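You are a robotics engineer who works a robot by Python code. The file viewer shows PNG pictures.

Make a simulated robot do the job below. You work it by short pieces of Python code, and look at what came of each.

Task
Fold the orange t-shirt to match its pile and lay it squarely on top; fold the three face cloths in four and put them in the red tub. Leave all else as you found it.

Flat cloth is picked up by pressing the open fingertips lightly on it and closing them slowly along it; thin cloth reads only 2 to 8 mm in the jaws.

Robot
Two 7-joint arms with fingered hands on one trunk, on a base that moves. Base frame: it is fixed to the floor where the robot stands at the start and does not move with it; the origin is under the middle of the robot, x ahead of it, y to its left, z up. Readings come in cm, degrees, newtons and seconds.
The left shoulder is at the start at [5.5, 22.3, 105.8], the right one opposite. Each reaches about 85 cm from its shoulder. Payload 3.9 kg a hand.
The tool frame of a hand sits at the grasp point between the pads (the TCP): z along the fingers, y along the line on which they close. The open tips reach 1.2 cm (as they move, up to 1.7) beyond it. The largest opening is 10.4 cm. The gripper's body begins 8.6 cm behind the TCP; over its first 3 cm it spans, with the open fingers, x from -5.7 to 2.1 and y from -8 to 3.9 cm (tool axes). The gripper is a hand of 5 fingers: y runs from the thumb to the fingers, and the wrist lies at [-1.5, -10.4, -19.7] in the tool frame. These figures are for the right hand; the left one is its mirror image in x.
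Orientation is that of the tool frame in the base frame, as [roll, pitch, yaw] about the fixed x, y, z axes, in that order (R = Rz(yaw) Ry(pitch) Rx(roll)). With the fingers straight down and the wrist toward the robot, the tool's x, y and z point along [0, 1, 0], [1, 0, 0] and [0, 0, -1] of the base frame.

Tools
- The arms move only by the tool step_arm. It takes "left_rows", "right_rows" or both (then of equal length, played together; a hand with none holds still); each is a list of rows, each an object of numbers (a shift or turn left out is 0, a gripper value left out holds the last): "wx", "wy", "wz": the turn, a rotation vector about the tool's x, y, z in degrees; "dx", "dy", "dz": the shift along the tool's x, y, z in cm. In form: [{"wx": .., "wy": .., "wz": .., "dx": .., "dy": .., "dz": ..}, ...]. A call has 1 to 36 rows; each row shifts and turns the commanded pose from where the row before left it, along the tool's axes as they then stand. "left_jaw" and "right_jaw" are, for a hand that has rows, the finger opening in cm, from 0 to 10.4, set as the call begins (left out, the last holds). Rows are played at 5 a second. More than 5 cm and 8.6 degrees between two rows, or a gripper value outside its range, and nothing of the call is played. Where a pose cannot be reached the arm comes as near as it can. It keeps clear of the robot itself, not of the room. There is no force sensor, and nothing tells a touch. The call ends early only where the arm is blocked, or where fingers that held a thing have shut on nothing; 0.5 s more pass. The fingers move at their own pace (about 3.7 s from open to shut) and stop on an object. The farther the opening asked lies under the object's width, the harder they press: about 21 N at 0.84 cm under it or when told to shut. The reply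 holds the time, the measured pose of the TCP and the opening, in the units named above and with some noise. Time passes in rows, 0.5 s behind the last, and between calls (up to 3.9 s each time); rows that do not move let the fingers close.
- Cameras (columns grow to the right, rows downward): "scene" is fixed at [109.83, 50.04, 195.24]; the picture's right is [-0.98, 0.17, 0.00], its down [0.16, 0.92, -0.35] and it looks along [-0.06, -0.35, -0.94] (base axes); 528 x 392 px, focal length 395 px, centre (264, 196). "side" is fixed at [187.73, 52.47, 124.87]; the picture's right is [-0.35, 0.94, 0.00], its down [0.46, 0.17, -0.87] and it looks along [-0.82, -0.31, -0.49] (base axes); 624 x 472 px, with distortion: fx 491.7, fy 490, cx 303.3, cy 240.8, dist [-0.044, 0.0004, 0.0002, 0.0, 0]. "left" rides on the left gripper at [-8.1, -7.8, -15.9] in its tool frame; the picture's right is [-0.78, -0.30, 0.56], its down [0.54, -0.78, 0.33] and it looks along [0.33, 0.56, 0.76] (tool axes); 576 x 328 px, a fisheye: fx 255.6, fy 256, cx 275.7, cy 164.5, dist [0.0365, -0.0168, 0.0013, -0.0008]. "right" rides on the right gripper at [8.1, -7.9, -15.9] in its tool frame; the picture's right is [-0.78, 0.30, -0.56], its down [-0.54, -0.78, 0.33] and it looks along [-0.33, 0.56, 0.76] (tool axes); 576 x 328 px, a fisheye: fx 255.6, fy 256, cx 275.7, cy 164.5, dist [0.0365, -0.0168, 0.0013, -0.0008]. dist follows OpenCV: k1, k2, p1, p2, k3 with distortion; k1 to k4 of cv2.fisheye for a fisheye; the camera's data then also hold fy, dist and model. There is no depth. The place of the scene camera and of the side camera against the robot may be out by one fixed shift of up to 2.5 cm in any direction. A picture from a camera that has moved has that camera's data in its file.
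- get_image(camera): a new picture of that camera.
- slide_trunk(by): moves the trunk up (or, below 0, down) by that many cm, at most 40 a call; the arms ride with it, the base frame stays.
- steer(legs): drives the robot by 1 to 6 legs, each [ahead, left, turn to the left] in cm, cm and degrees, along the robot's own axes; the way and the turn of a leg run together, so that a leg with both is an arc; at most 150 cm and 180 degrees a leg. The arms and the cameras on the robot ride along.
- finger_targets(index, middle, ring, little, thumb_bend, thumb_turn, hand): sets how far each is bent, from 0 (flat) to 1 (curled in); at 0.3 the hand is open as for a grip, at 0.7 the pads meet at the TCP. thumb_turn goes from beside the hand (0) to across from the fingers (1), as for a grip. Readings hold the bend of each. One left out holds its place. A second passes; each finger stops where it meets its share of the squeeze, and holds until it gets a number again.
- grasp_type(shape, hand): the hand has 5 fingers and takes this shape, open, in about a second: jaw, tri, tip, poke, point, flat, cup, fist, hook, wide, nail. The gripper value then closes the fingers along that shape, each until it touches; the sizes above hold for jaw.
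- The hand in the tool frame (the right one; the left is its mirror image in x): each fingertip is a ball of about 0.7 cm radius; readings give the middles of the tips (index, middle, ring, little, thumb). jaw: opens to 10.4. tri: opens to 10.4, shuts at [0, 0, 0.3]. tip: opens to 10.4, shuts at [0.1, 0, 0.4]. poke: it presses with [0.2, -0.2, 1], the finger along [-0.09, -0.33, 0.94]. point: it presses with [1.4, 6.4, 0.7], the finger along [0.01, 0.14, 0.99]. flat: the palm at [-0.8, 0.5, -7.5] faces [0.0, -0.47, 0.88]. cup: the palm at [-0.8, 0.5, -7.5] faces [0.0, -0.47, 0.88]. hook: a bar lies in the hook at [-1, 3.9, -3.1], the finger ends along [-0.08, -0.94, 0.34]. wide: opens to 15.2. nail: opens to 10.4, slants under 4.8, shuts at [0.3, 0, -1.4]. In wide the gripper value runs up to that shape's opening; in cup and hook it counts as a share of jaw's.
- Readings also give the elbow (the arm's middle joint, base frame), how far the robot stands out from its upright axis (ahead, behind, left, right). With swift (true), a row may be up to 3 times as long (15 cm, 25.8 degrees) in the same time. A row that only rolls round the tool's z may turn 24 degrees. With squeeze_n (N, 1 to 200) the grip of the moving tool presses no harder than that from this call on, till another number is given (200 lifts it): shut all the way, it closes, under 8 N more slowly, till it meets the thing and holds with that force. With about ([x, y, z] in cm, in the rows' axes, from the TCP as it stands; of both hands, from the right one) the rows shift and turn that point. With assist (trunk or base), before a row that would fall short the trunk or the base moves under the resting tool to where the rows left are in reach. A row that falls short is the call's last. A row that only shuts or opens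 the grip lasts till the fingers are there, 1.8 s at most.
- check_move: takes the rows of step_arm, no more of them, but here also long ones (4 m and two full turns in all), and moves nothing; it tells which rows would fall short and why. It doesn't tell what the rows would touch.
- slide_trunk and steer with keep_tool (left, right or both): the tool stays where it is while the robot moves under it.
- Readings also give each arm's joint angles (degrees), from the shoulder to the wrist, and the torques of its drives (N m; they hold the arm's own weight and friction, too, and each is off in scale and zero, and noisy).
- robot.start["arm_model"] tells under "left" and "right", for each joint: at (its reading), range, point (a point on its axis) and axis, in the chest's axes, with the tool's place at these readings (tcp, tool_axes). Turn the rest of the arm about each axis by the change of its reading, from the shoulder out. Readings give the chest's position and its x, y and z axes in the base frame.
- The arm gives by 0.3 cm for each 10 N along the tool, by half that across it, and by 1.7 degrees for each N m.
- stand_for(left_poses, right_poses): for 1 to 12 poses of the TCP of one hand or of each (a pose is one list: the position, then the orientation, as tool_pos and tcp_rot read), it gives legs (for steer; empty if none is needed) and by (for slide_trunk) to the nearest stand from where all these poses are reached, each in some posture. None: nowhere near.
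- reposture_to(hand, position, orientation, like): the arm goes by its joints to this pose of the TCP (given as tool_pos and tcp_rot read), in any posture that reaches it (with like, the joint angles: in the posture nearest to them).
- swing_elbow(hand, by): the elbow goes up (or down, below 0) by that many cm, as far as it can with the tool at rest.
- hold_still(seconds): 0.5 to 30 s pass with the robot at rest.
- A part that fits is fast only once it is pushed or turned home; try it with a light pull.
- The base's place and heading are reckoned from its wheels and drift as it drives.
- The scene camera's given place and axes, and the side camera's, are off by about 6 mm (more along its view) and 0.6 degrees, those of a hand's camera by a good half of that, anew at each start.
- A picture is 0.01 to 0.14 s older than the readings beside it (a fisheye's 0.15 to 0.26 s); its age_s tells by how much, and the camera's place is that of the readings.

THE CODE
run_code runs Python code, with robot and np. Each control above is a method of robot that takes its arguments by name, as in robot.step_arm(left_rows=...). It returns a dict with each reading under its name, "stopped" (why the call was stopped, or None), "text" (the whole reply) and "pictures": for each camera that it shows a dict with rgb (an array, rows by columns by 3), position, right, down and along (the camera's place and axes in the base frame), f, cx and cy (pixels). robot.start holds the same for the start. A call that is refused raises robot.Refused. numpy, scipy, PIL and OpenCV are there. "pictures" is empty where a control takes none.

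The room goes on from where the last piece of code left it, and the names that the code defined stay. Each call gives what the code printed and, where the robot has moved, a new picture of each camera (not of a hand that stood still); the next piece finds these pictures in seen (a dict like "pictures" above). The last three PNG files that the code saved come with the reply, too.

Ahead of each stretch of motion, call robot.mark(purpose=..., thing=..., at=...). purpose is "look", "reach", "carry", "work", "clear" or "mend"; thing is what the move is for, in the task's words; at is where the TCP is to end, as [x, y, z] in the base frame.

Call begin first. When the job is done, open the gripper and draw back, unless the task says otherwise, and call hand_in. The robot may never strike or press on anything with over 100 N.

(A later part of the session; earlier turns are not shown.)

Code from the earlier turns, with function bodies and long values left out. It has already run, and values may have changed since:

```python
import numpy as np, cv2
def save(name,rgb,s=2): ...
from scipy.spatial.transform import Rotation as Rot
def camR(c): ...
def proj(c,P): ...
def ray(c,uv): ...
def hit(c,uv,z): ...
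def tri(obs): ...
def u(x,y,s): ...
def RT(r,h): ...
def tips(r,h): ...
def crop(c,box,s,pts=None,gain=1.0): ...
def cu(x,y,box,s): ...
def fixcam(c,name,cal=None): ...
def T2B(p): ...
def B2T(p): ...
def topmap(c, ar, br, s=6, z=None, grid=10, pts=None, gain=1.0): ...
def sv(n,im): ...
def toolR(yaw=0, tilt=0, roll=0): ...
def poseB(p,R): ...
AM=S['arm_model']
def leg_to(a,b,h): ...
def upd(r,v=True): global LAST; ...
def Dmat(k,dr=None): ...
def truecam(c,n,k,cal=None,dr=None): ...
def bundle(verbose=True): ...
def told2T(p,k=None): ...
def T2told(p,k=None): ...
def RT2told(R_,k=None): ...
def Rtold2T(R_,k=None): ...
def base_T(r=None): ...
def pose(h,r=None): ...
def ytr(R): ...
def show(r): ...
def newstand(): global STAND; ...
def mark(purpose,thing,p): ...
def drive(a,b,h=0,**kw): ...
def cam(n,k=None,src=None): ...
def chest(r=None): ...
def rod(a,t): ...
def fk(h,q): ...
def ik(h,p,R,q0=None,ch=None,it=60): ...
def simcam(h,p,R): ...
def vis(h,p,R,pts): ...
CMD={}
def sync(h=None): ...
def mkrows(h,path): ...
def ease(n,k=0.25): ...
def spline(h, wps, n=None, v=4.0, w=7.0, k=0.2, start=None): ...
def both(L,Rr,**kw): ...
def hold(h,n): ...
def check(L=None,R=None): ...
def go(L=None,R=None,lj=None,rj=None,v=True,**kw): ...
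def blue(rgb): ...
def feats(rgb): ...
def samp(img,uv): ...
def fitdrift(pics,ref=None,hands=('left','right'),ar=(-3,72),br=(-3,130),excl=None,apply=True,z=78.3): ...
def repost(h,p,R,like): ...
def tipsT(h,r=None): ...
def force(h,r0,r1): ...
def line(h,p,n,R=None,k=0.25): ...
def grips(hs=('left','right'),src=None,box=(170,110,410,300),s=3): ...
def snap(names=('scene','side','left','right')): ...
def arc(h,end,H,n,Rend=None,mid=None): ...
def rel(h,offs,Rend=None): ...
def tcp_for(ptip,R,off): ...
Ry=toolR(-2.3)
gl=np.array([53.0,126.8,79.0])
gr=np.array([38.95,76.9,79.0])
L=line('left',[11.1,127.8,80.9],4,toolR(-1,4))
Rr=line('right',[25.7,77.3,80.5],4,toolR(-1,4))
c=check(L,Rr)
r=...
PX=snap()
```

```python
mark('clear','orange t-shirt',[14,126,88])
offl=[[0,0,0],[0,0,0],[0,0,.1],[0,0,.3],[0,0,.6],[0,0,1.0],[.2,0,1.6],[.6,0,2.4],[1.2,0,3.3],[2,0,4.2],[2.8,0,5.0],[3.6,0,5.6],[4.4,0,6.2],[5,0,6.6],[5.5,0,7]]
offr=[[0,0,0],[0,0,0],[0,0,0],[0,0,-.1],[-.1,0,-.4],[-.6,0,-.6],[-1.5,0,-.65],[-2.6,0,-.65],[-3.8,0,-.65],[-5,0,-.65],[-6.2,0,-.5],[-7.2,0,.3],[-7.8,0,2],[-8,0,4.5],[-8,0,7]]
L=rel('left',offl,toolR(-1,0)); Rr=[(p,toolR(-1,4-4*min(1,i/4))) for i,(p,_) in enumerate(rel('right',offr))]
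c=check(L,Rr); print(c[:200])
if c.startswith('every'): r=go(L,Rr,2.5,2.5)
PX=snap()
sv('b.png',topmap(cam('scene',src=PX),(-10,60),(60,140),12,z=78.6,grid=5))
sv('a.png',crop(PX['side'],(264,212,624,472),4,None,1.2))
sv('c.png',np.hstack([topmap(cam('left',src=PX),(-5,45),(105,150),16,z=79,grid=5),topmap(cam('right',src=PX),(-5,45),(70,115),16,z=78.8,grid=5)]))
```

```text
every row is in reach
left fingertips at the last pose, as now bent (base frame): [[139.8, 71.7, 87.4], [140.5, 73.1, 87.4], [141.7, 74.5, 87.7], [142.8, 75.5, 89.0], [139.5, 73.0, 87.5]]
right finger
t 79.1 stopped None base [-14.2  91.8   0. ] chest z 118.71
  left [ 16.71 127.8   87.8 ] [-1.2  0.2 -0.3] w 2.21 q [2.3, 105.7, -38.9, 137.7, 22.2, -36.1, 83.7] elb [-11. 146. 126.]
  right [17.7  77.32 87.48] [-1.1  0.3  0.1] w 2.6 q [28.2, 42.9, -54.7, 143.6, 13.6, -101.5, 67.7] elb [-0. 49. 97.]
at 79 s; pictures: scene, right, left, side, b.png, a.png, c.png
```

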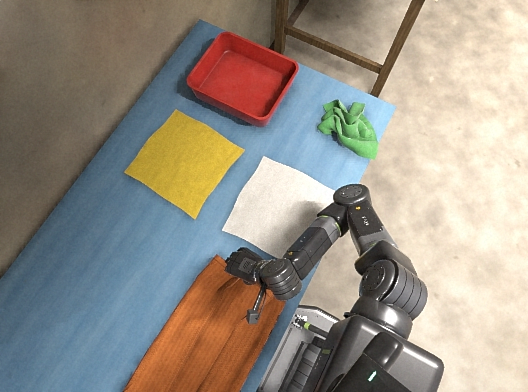

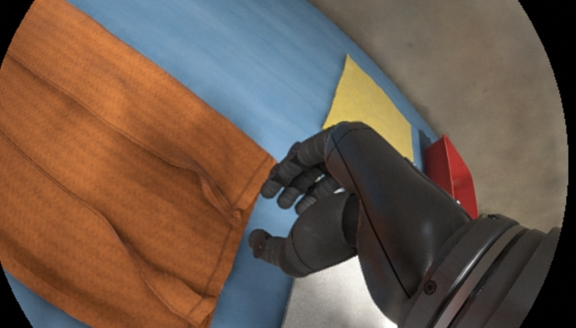

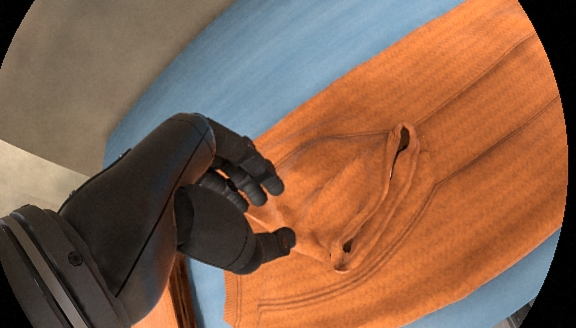

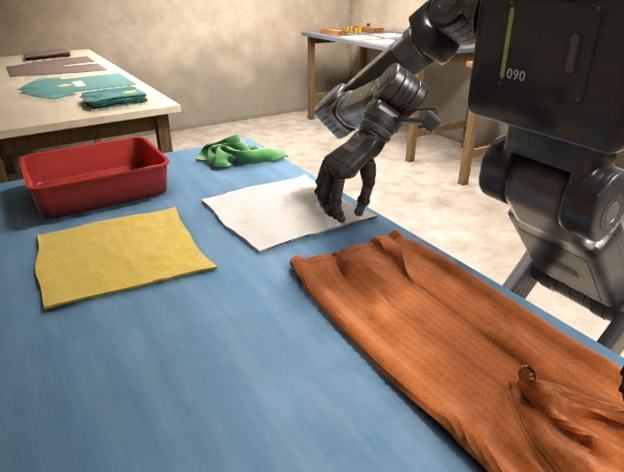

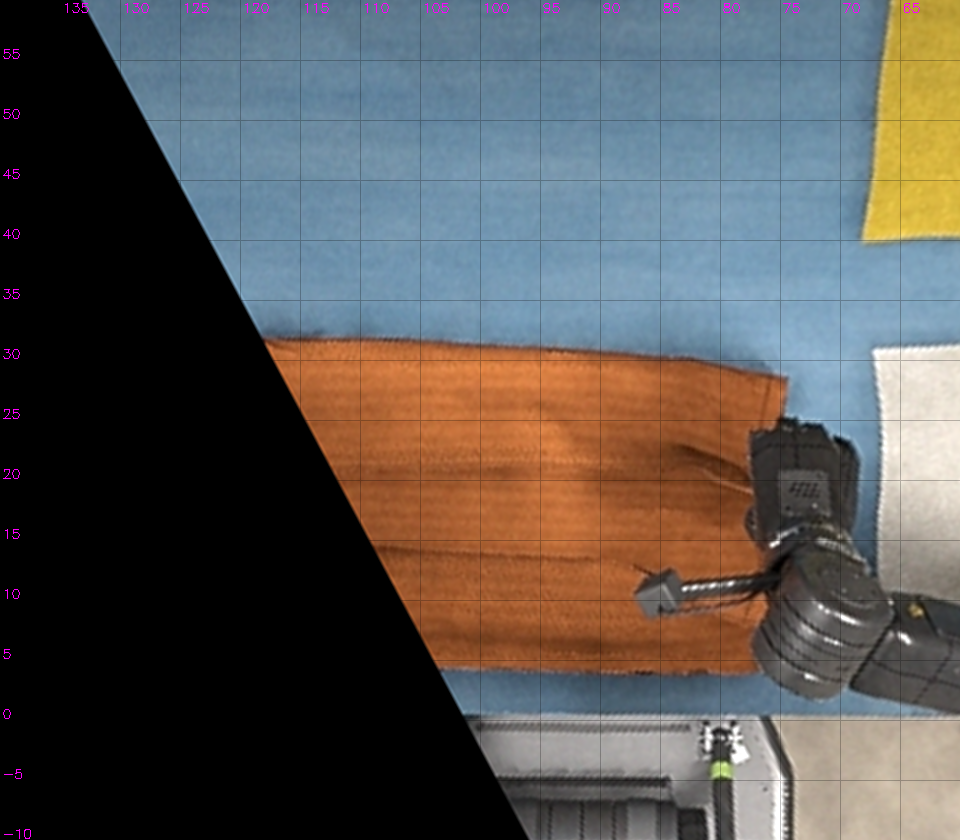

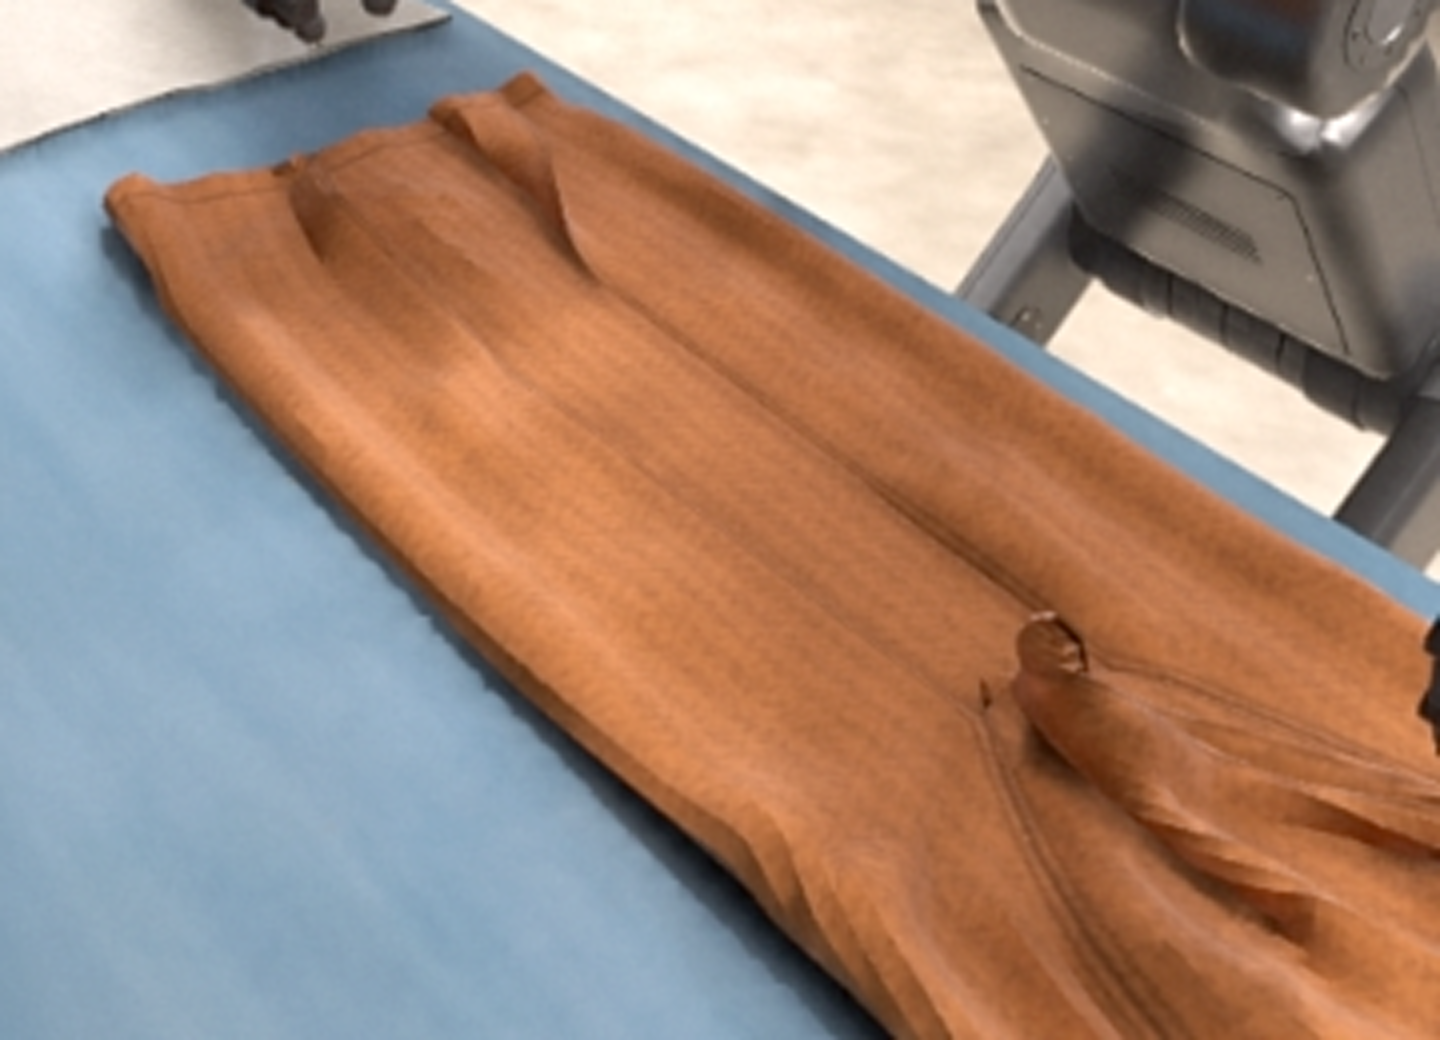

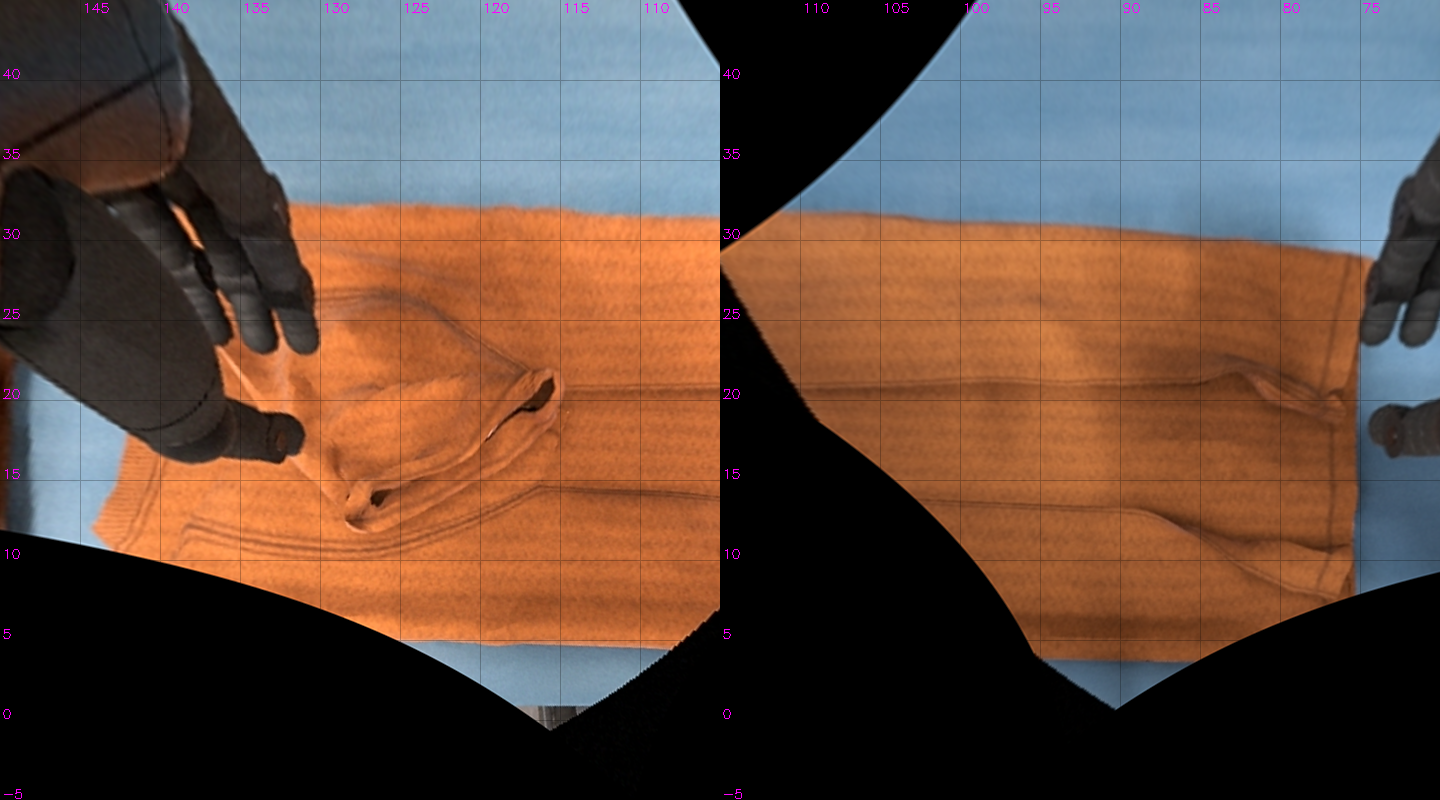

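```python
Rl=toolR(32,-3); pl=np.array([19.5,121.6,79.65])
L=spline('left',[(pl+[0.5,0.8,3.8],Rl),(pl,Rl)],v=1.8,w=6)
c=check(L); print(len(L),c[:100])
mark('work','orange t-shirt',pl)
r=go(L,None,0.6); print(tipsT('left').round(2).tolist())
```

```text
10 every row is in reach
left fingertips at the last pose, as now bent (base frame): [[140.2, 64.9, 79.
t 81.4 stopped None base [-14.2  91.8   0. ] chest z 118.67
  left [ 19.69 121.58  79.79] [31.9 -2.5 -0.3] w 0.6 q [6.2, 55.8, -34.3, 130.9, 12.3, -89.0, 82.8] elb [ -9. 141. 100.]
  right [17.72 77.28 87.46] [-1.1  0.3  0.1] w 2.6 q [28.3, 42.9, -54.7, 143.6, 13.6, -101.6, 67.7] elb [-0. 48. 97.]
[[20.84, 121.57, 79.32], [19.94, 123.03, 79.38], [19.13, 124.54, 79.76], [18.48, 125.86, 80.96], [18.73, 120.99, 79.45]]
at 81 s; pictures: scene, left, side
```

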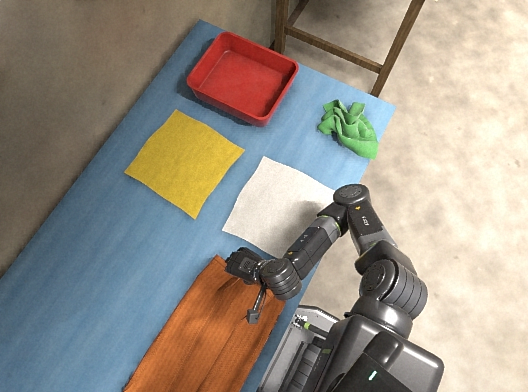

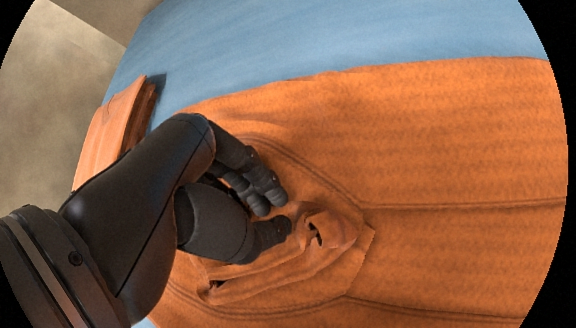

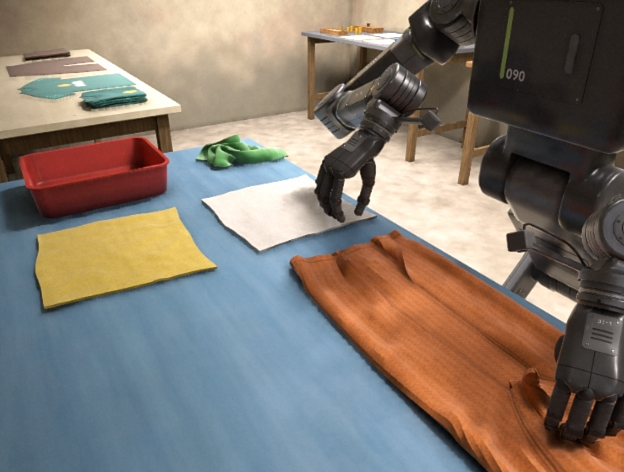

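```python
r=upd(robot.finger_targets(thumb_bend=0.25,hand='left')); print(r['left_fingertips'],tipsT('left').round(2).tolist())
```

```text
t 82.7 stopped None base [-14.2  91.8   0. ] chest z 118.66
  left [ 19.69 121.58  79.78] [31.9 -2.4 -0.3] w 5.68 q [6.2, 55.8, -34.3, 130.9, 12.3, -89.0, 82.8] elb [ -9. 141. 100.]
  right [17.73 77.27 87.45] [-1.1  0.3  0.1] w 2.6 q [28.3, 42.9, -54.7, 143.6, 13.6, -101.6, 67.7] elb [-0. 48. 97.]
[[-0.62, 0.99, 0.43], [1.1, 1.0, 0.36], [2.8, 1.09, -0.03], [4.26, 1.18, -1.24], [0.74, -6.06, 0.01]] [[20.84, 121.57, 79.31], [19.94, 123.04, 79.37], [19.13, 124.54, 79.75], [18.48, 125.85, 80.95], [14.16, 119.01, 80.02]]
at 83 s; pictures: scene, left, side
```

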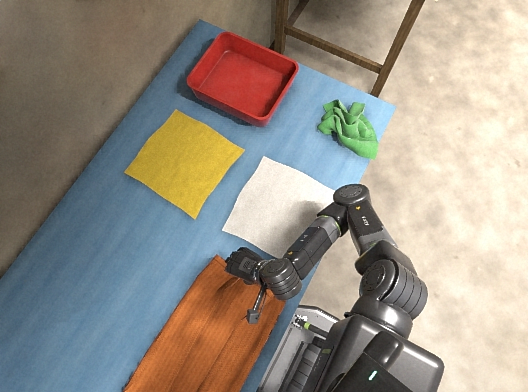

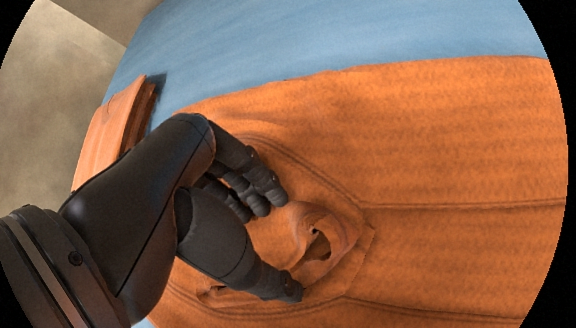

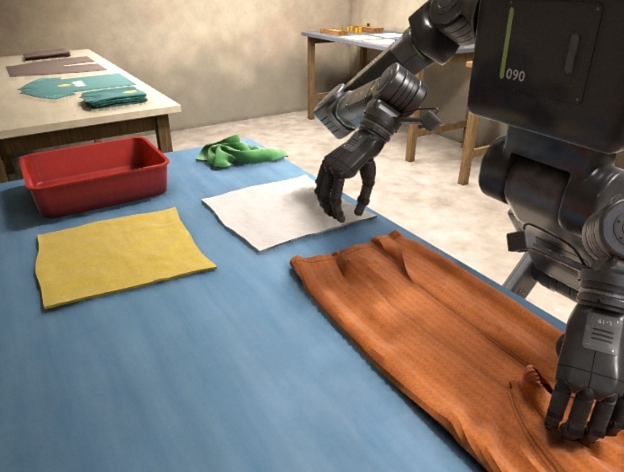

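```python
def chest_at(a,b,hd,z=118.7):
    pit=np.interp(z,[106.4,118.7,127.7],[9.1,1.85,0]); x=np.interp(z,[106.4,118.7,127.7],[1.6,-1.9,-2.8])
    Rz=Rot.from_euler('z',hd,degrees=True).as_matrix()
    return np.array([a,b,0])+Rz@np.array([x,0,z]),Rz@Rot.from_euler('y',pit,degrees=True).as_matrix()
QN=[40,40,-50,95,25,-70,45]
def best_ik(h,p,R,ch):
    out=[]
    for q0 in (QN,[60,30,-70,80,60,-60,-20],[30,60,-60,90,-30,-60,110]):
        q,e,el=ik(h,p,R,q0,ch); lim=np.array(AM[h]['range']); out.append((e>0.1,-min((q-lim[:,0]).min(),(lim[:,1]-q).min()),q,e,el))
    out.sort(key=lambda x:x[:2]); return out[0][2:]
def evalstand(st,poses):
    ch=chest_at(*st)
    for nm,h,p,R in poses:
        q,e,el=best_ik(h,p,R,ch); print('  ',nm,h,q.round(0),round(e,1),el.round(0))
sp=15
hem=[('hem','left',[26.3,77,79.3],toolR(-90-sp)),('hem','right',[6.5,77,79.3],toolR(-90+sp)),('up','left',[26.8,88,96],toolR(-90-sp)),('up','right',[7,88,96],toolR(-90+sp))]
end=[('up','left',[28,127,96],toolR(-90-sp)),('up','right',[8,127,96],toolR(-90+sp)),('end','left',[28.5,139,81.5],toolR(-90-sp,10)),('end','right',[8.5,139,81.5],toolR(-90+sp,10)),
     ('fold','left',[29,111,79.5],toolR(-90-sp)),('fold','right',[7,111,79.5],toolR(-90+sp)),('lift','left',[29,122,116],toolR(-90-sp)),('lift','right',[7,122,116],toolR(-90+sp))]
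for hd in(0,-20,-40):
    b0={0:100,-20:106,-40:112}[hd]
    print('heading',hd); evalstand((-25,b0,hd),hem); evalstand((-25,b0+37,hd),end)
print('place'); evalstand((-24,164,0),[('t','left',[42,175,116],toolR(-sp,10)),('t','right',[42,153,116],toolR(sp,10)),('e','left',[10,175,84],toolR(-sp,20)),('e','right',[10,153,84],toolR(sp,20))])
```

```text
heading 0
   hem left [ 69. -20. -84.  24. 105. -54. -74.] 3.4 [  5. 109. 108.]
   hem right [  -4.   -4.  -16.  124.  -46. -111.   69.] 0.0 [-24.  81.  86.]
   up left [ 91.  -2. -95.  47. 126. -67. -64.] 0.0 [ 10. 119. 118.]
   up right [ 101.   22. -103.  122.   89. -112.  169.] 2.4 [  8.  67. 123.]
   up left [ 91.  -1. -97.  45. 128. -68. -68.] 0.0 [ 10. 157. 118.]
   up right [ 101.   18. -103.  118.   90. -112.  169.] 2.2 [  8. 107. 123.]
   end left [ 63.  11. -62.  42. 102. -77. -87.] 0.0 [  6. 164. 104.]
   end right [   2.  -20.  -47.   96.  -64. -112.   94.] 5.1 [-21. 127.  88.]
   fold left [ 69. -20. -85.  25. 105. -48. -73.] 6.2 [  5. 146. 108.]
   fold right [  -3.   -1.  -12.  125.  -42. -111.   68.] 0.0 [-24. 115.  86.]
   lift left [109. -20. -89.  11. 133. -89. -68.] 1.2 [  6. 146. 127.]
   lift right [ 140.   26. -105.  119.  117. -112.  157.] 0.0 [ -2. 102. 141.]
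heading -20
   hem left [ 70. -16. -61.  10.  88. -59. -74.] 2.1 [  8. 105. 109.]
   hem right [  57.   32.  -87.  112.   29. -112.  131.] 0.0 [-14.  61. 102.]
   up left [ 91.  20. -95.  67. 118. -57. -47.] 0.0 [ 17. 125. 118.]
   up right [  99.   12. -103.  117.   78. -111.  158.] 0.0 [ -2.  69. 123.]
   up left [ 92.  23. -97.  67. 120. -58. -50.] 0.0 [ 17. 163. 119.]
   up right [  99.    8. -102.  113.   79. -111.  158.] 0.0 [ -1. 108. 123.]
   end left [ 54.  36. -58.  70. 103. -64. -71.] 0.0 [ 12. 172. 102.]
   end right [   7.  -20.  -57.   92.  -58. -112.   88.] 3.2 [-23. 132.  89.]
   fold left [ 68. -14. -62.  17.  87. -56. -70.] 3.7 [  7. 142. 109.]
   fold right [  15.   11.  -31.  111.  -22. -112.   75.] 0.0 [-24. 113.  88.]
   lift left [103.   6. -74.  40. 112. -85. -46.] 0.0 [ 15. 154. 126.]
   lift right [ 130.   19.  -98.  111.  102. -112.  139.] 0.0 [-10. 105. 138.]
heading -40
   hem left [ 63.  12. -62.  41.  84. -56. -51.] 0.0 [ 16. 113. 104.]
   hem right [  36.   11.  -56.   96.   -3. -105.   84.] 0.0 [-26.  78.  93.]
   up left [ 89.  42. -91.  82. 107. -54. -32.] 0.0 [ 24. 127. 117.]
   up right [  92.    5.  -95.  106.   62. -111.  133.] 0.0 [-13.  72. 119.]
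   up left [ 90.  45. -92.  82. 109. -54. -35.] 0.0 [ 24. 166. 118.]
   up right [  92.    1.  -96.  103.   63. -111.  134.] 0.0 [-12. 111. 119.]
   end left [ 41.  58. -52.  87. 106. -50. -61.] 0.0 [ 18. 177. 105.]
   end right [  16.  -20.  -69.   87.  -44. -112.   86.] 1.8 [-23. 135.  90.]
   fold left [ 70.  -1. -54.  13.  85. -56. -68.] 3.3 [ 12. 141. 110.]
   fold right [  42.   15.  -60.   93.    5. -102.   87.] 0.0 [-26. 112.  95.]
   lift left [100.  29. -70.  61. 104. -83. -31.] 0.0 [ 22. 157. 123.]
   lift right [ 120.    9.  -88.   99.   86. -112.  118.] 0.0 [-18. 110. 134.]
place
   t left [ 91.  23. -59.  71.  56. -77.  26.] 0.0 [  9. 197. 119.]
   t right [ 91.  23. -59.  71.  56. -77.  26.] 0.0 [  9. 131. 119.]
   e left [ 13.  46. -59. 138. -15. -69.  62.] 0.0 [-16. 209.  95.]
   e right [ 13.  46. -58. 138. -15. -68.  62.] 0.0 [-16. 119.  96.]
at 83 s; pictures: none, as the robot has not moved
```

```python
def marg(h,p,R,ch):
    # best joint margin over the elbow swivel, elbow-down family
    cp,cR=ch; best=-50; bq=None
    for q0 in (QN,[65,20,-75,70,60,-70,0] if h=='left' else [65,15,-80,100,30,-90,100]):
        q,e,el=ik(h,p,R,q0,ch,it=30); lim=np.array(AM[h]['range']); m=np.minimum(q-lim[:,0],lim[:,1]-q); m[3]=min(m[3],(q[3]-15)*0.6)
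        m=m.min()-10*e
        if m>best: best=m; bq=q
    return best
import itertools,time
t0=time.time(); res=[]
for hd,a,b,sp in itertools.product((-30,-42,-55),(-21,-25,-29),(142,146,150,154,158),(20,)):
    ch=chest_at(a,b,hd)
    ps=[('right',[8.5,139,81.5],toolR(-90+sp+10,0)),('left',[29,111,79.5],toolR(-90-sp)),('right',[7,111,79.5],toolR(-90+sp)),('left',[28.5,139,81.5],toolR(-90-sp,0))]
    ms=[marg(h,p,R,ch) for h,p,R in ps]; res.append((round(min(ms),1),hd,a,b,sp,np.round(ms,0)))
res.sort(key=lambda x:-x[0])
for x in res[:10]: print(x)
print(time.time()-t0)
```

```text
(np.float64(6.5), -55, -21, 154, 20, array([ 7., 15., 31., 42.]))
(np.float64(4.1), -55, -21, 150, 20, array([ 4., 24., 26., 38.]))
(np.float64(3.8), -30, -21, 142, 20, array([ 4., 12.,  7., 46.]))
(np.float64(3.8), -42, -21, 146, 20, array([ 4., 19., 16., 45.]))
(np.float64(3.7), -42, -21, 150, 20, array([ 4.,  6., 21., 48.]))
(np.float64(3.2), -42, -25, 146, 20, array([ 3.,  7., 19., 45.]))
(np.float64(2.0), -55, -25, 150, 20, array([ 2., 17., 29., 47.]))
(np.float64(1.1), -55, -25, 154, 20, array([ 7.,  1., 31., 47.]))
(np.float64(-0.4), -55, -21, 146, 20, array([-0., 31., 21., 36.]))
(np.float64(-7.0), -42, -21, 142, 20, array([-7., 26., 11., 42.]))
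1.0046284198760986
at 83 s; pictures: none, as the robot has not moved
```

```python
Rl=toolR(32,0); ix=[-0.62,1.0,0.43]
wp=[(CMD['left'][0]+[0.1,0,1.2],Rl),(tcp_for([22.8,119.3,80.9],Rl,ix),Rl),(tcp_for([21.8,117.3,80.2],Rl,ix),Rl),(tcp_for([16.0,114.3,80.1],Rl,ix),Rl),(tcp_for([14.5,112.5,82.5],Rl,ix),toolR(28,0)),([19,112,89],toolR(10,0))]
L=spline('left',wp,v=1.9,w=6,k=0.1); c=check(L); print(len(L),c[:200])
mark('work','orange t-shirt',[19,112,89])
if c.startswith('every'):
    r=go(L)
    mark('reach','orange t-shirt',[26,78,83])
    r=drive(-22,112,-55); sync()
    PX=snap(); fitdrift(PX)
    sv('a.png',crop(PX['side'],(264,212,624,472),4,None,1.2))
    sv('b.png',topmap(cam('scene',src=PX),(-10,45),(60,125),16,z=78.6,grid=5))
```

```text
16 left hand would fall short: row 11, 12, 13 (row 11: joint 4 at its end (1 is at the shoulder); short by 0.8 cm and 2.0 degrees; another posture of the arm reaches the last pose; with assist the robot
at 83 s; pictures: scene, side
```

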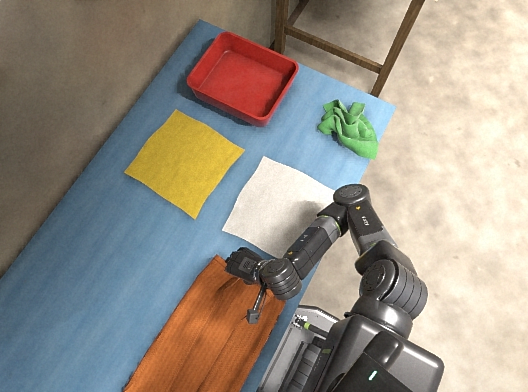

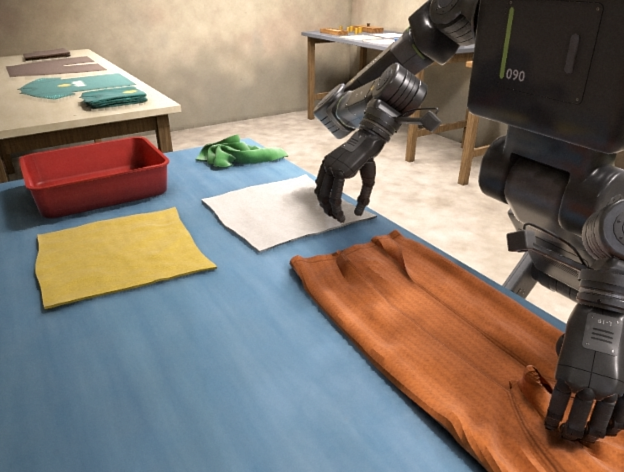

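```python
Ra=toolR(32,-6); Rb=toolR(32,-14)
wp=[(CMD['left'][0]+[0.1,0,1.2],Ra),(tcp_for([22.8,119.3,80.9],Ra,ix),Ra),(tcp_for([21.8,117.3,80.2],Ra,ix),Ra),(tcp_for([16.3,114.5,80.1],Rb,ix),Rb),(tcp_for([16.0,113.0,82.5],Rb,ix),toolR(26,-14)),([22,111,89],toolR(5,-6))]
L=spline('left',wp,v=1.9,w=6,k=0.1); c=check(L); print(len(L),c[:200])
mark('work','orange t-shirt',[22,111,89])
if c.startswith('every'):
    r=go(L)
    mark('reach','orange t-shirt',[26,78,83])
    r=drive(-22,112,-55); sync()
    PX=snap(); fitdrift(PX)
    sv('a.png',crop(PX['side'],(264,212,624,472),4,None,1.2))
    sv('b.png',topmap(cam('scene',src=PX),(-10,45),(60,125),16,z=78.6,grid=5))
```

```text
16 every row is in reach
left fingertips at the last pose, as now bent (base frame): [[134.0, 54.9, 88.4], [135.0, 56.3, 88.4], [136.0, 57.6, 88.8], [137.0, 58.6, 90.0], [129.0, 59.9, 89.5]]
t 87.0 stopped None base [-14.2  91.8   0. ] chest z 118.78
  left [ 22.03 110.94  88.84] [ 5.  -6.  -0.4] w 5.89 q [28.3, 44.0, -38.8, 135.5, 28.6, -101.5, 59.7] elb [ -0. 136.  98.]
  right [17.76 77.26 87.44] [-1.1  0.2  0.1] w 2.6 q [28.1, 42.9, -54.8, 143.5, 13.5, -101.4, 67.7] elb [-0. 48. 97.]
t 90.0 stopped None base [-22.2 112.  -56.6] chest z 118.78
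  left [14.06 91.98 88.83] [-51.7  -5.7   0. ] w 5.89 q [28.3, 44.0, -39.1, 135.7, 28.0, -101.6, 59.7] elb [ 23. 124.  98.]
  right [-16.42  77.04  87.39] [-57.8   0.2   0.1] w 2.6 q [28.1, 42.9, -54.8, 143.4, 13.4, -101.3, 67.7] elb [-50.  76.  97.]
drift [1.25 0.35 0.83] -> [1.53 1.17 1.63] {'left': 1672, 'right': 1813} rms 0.173
at 90 s; pictures: scene, right, left, side, a.png, b.png
```

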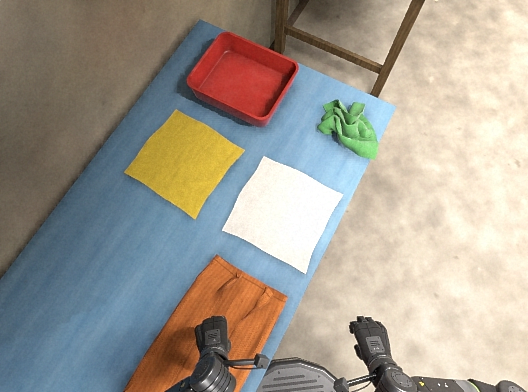

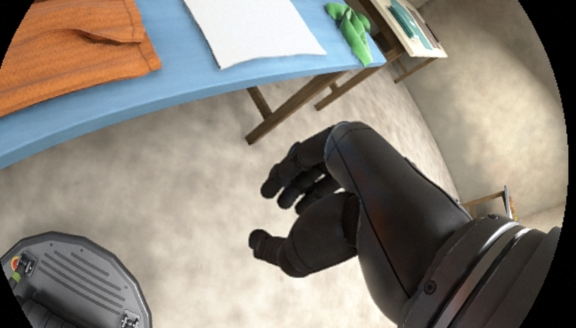

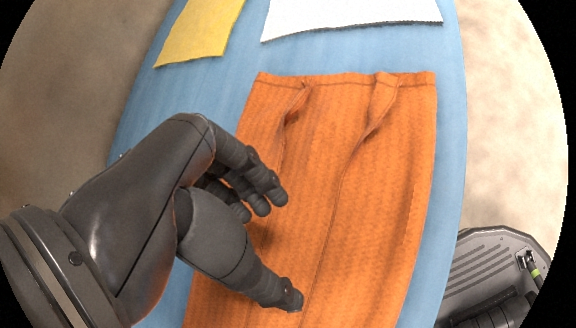

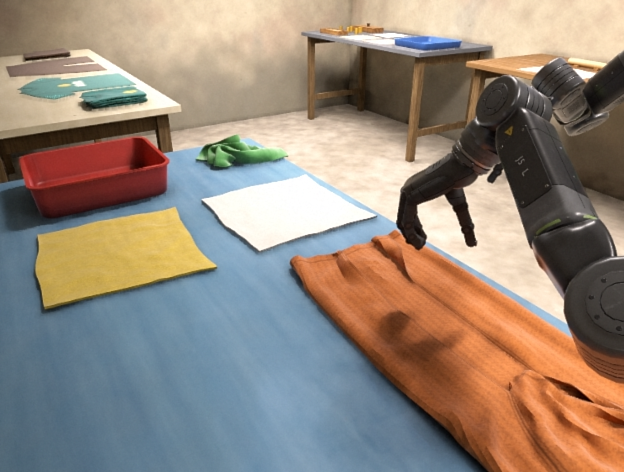

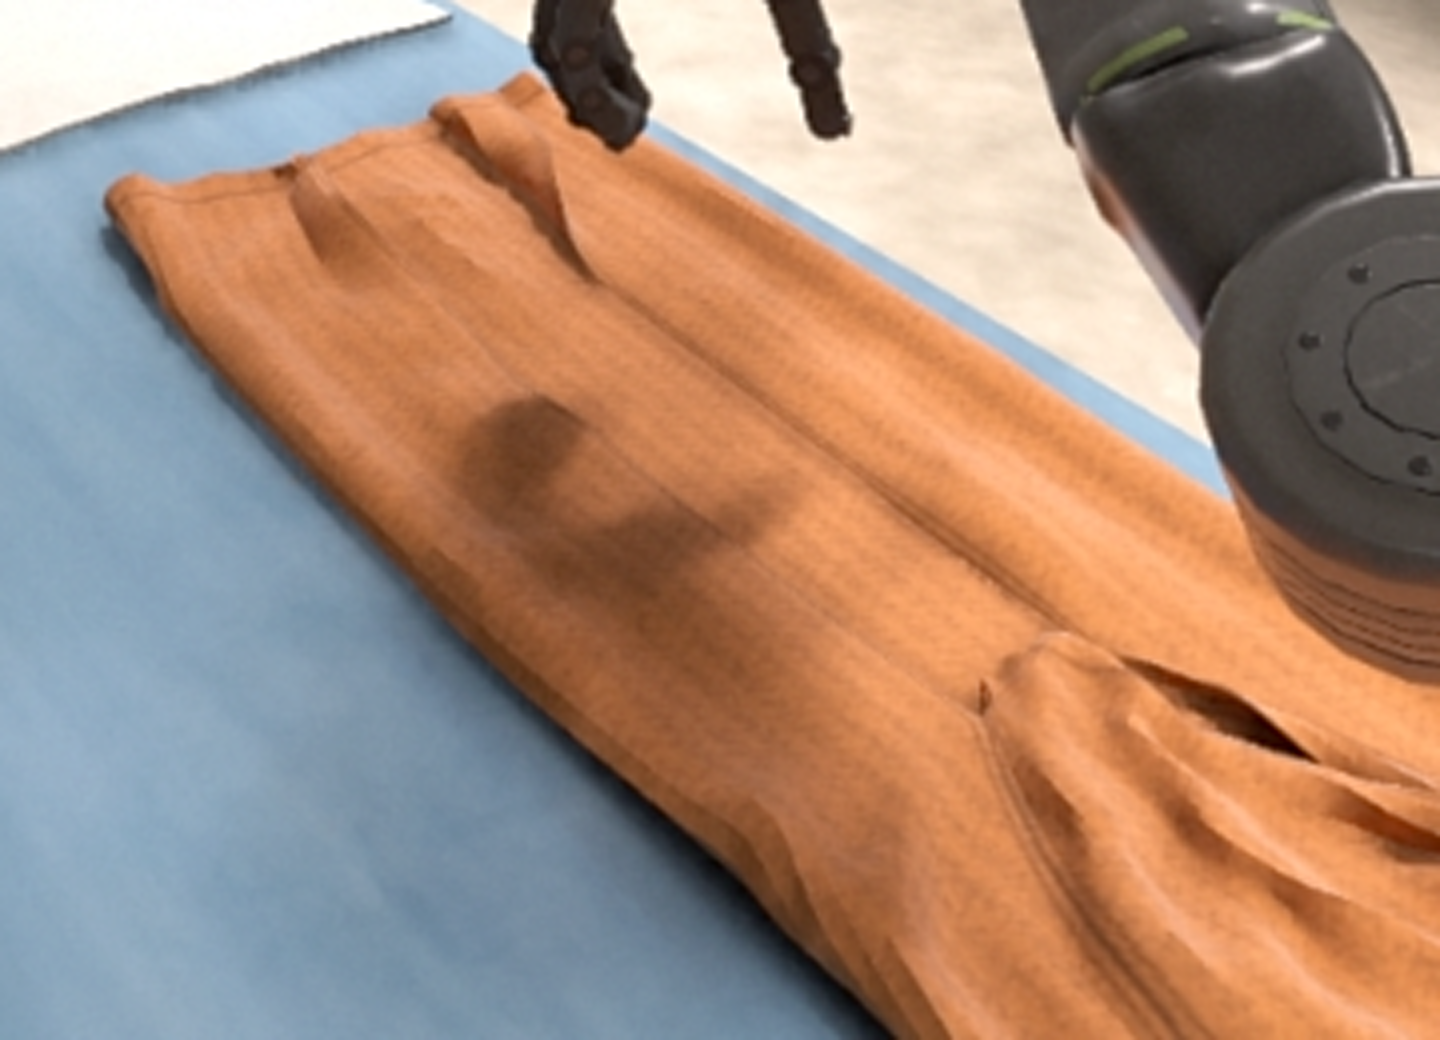

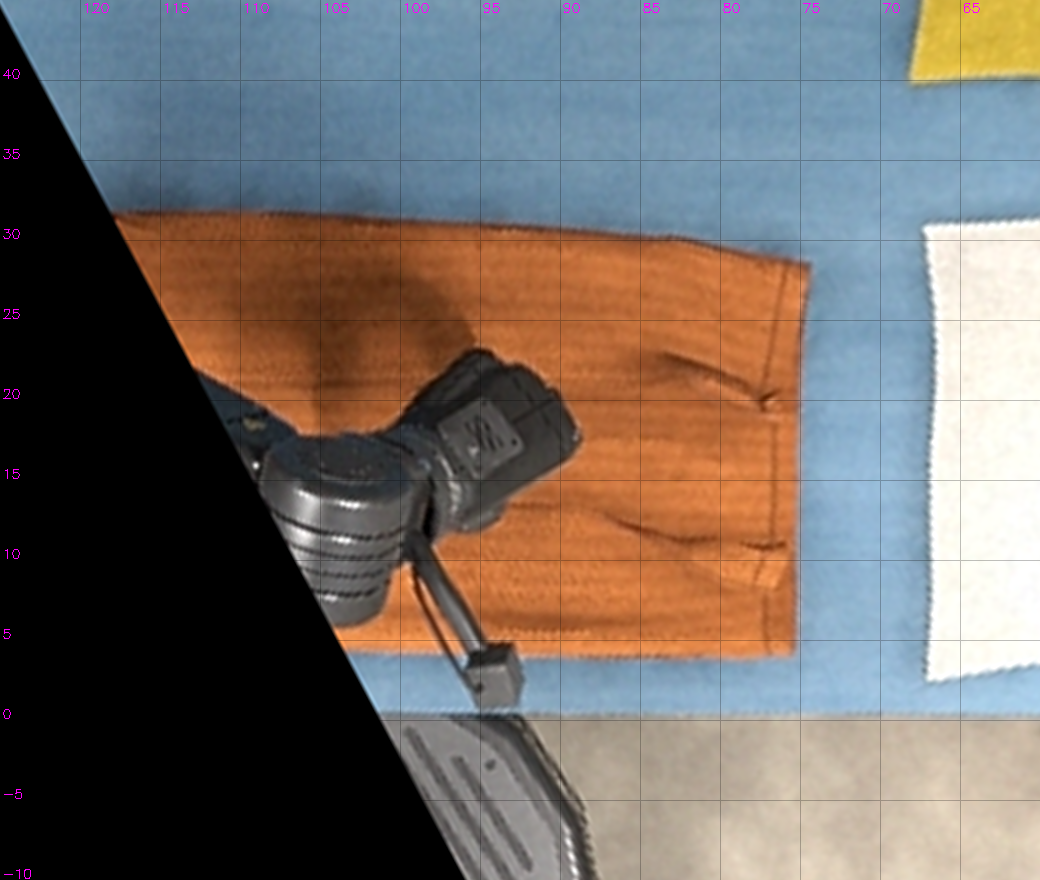

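```python
RL=toolR(-105); RR=toolR(-75)
gl=np.array([26.0,77.5,79.25]); gr=np.array([6.4,78.4,79.25])
L,Rr=both([([25.5,80,86.5],toolR(-98)),(gl+[0,0,3.5],RL)],[([3,78,86],toolR(-72)),(gr+[0,0,3.5],RR)])
c=check(L,Rr); print(len(L),c[:200])
mark('reach','orange t-shirt',gl)
if c.startswith('every'):
    r=go(L,Rr,3.4,3.4)
    PX=snap()
    sv('a.png',np.hstack([topmap(cam('left',src=PX),(12,40),(64,92),24,z=78.6,grid=5,pts=tipsT('left')),topmap(cam('right',src=PX),(-4,24),(64,92),24,z=78.6,grid=5,pts=tipsT('right'))]))
```

```text
10 every row is in reach
left fingertips at the last pose, as now bent (base frame): [[113.4, 26.2, 82.4], [114.4, 24.9, 82.4], [115.3, 23.4, 82.8], [116.0, 22.2, 84.0], [120.2, 29.3, 82.9]]
right finger
t 93.3 stopped None base [-22.5 112.8 -55.8] chest z 118.78
  left [26.11 77.5  82.79] [-1.049e+02  3.000e-01 -1.000e-01] w 3.43 q [46.1, 35.3, -41.6, 78.1, 67.5, -63.3, -27.4] elb [ 24. 117. 100.]
  right [ 6.43 78.53 82.83] [-75.1  -0.2  -0.1] w 3.38 q [41.3, 0.4, -63.3, 94.2, -1.2, -105.8, 78.2] elb [-26.  82.  94.]
at 93 s; pictures: scene, right, left, side, a.png
```

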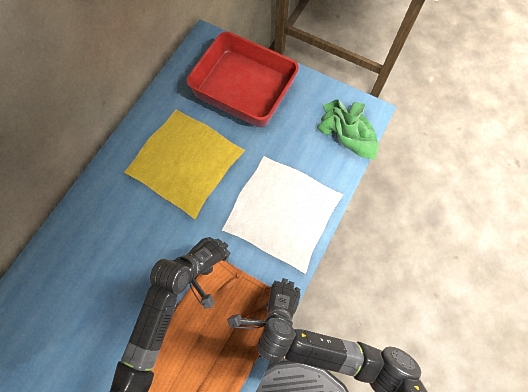

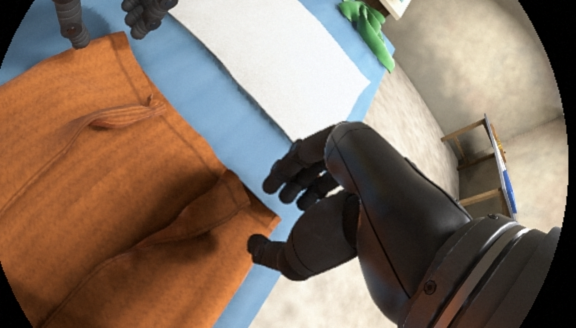

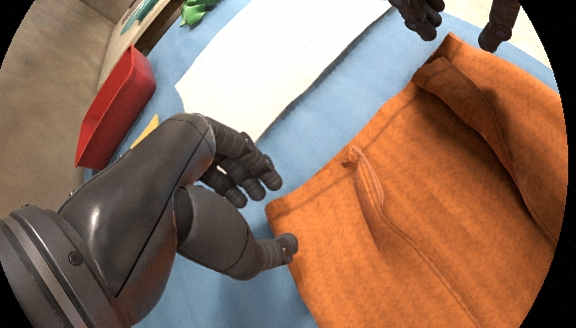

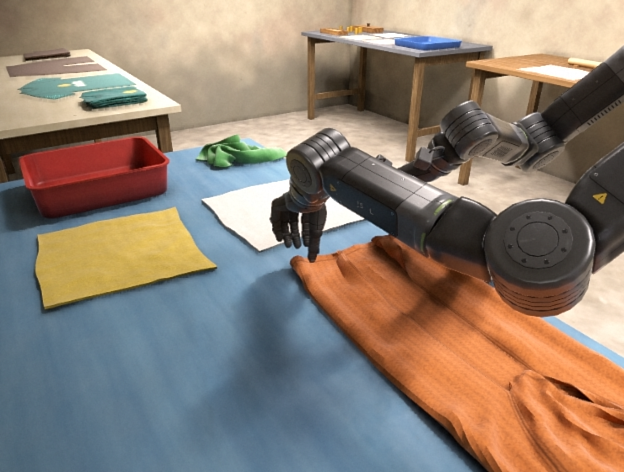

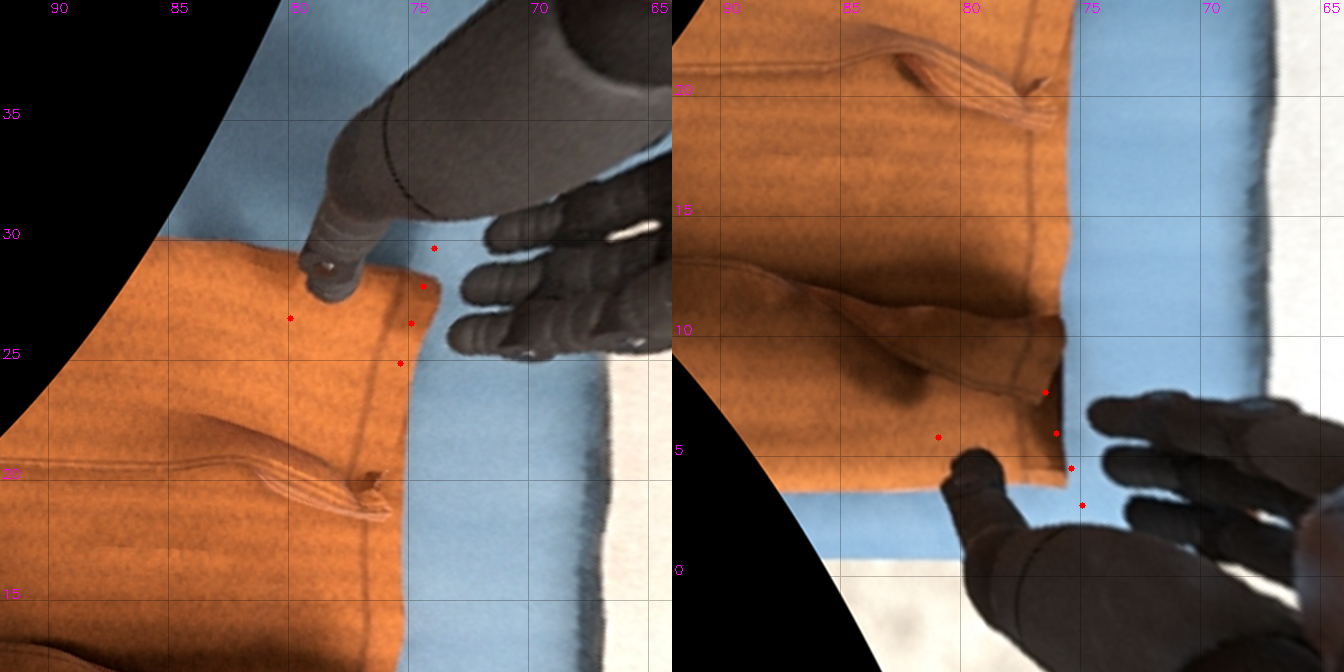

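```python
def pinch(gl,gr,n=4,nclose=6,lift=None,v=True):
    L=line('left',gl,n) if gl is not None else None; Rr=line('right',gr,n) if gr is not None else None
    r=go(L,Rr,v=False)
    for h,g in(('left',gl),('right',gr)):
        if g is not None: print(h,'press',(pose(h)[0]-g).round(2),tipsT(h)[[0,1,4]].round(2).tolist())
    r=go(hold('left',nclose) if L else None,hold('right',nclose) if Rr else None,0 if L else None,0 if Rr else None,v=False)
    for h,g in(('left',gl),('right',gr)):
        if g is not None: print(h,'shut',r[h+'_grip_width'],r[h+'_fingertips'])
    return r
gl=np.array([25.9,77.4,79.25]); gr=np.array([6.4,78.7,79.25])
r=pinch(gl,gr)
mark('work','orange t-shirt',gl+[0,3,6])
r=go(line('left',gl+[0.1,1.5,5],4),line('right',gr+[0.1,1.5,5],4))
PX=snap(); sv('a.png',grips(src=PX))
sv('b.png',crop(PX['side'],(240,190,480,340),5,None,1.2))
```

```text
off left [0.04 0.03 0.31]
  off right [-0.01  0.11  0.35]
left press [0.04 0.03 0.31] [[24.7, 75.25, 79.19], [26.42, 74.88, 79.27], [26.58, 79.83, 79.28]]
right press [-0.01  0.11  0.35] [[7.63, 76.7, 79.22], [5.9, 76.27, 79.15], [5.74, 81.18, 79.24]]
  off left [-0.01  0.03  0.4 ]
  off right [-0.02  0.23  0.38]
left shut 0.0 [[-0.33, 0.62, 0.52], [1.08, 0.63, 0.39], [2.81, 0.11, 0.02], [4.31, 0.2, -1.24], [0.16, -1.08, 0.39]]
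right shut 0.0 [[0.95, 0.44, 0.38], [-0.87, 0.31, 0.37], [-2.7, -0.03, 0.04], [-4.31, 0.2, -1.15], [0.03, -0.94, 0.32]]
t 98.7 stopped None base [-22.5 112.8 -55.8] chest z 118.79
  left [26.08 79.   84.35] [-104.9   -0.     0. ] w 0.0 q [45.4, 37.9, -40.5, 82.8, 67.7, -65.4, -25.1] elb [ 24. 118. 100.]
  right [ 6.44 80.37 84.37] [-75.1  -0.1  -0.1] w 0.0 q [41.4, -1.3, -63.9, 96.6, -1.7, -109.7, 78.6] elb [-25.  82.  94.]
at 99 s; pictures: scene, right, left, side, a.png, b.png
```

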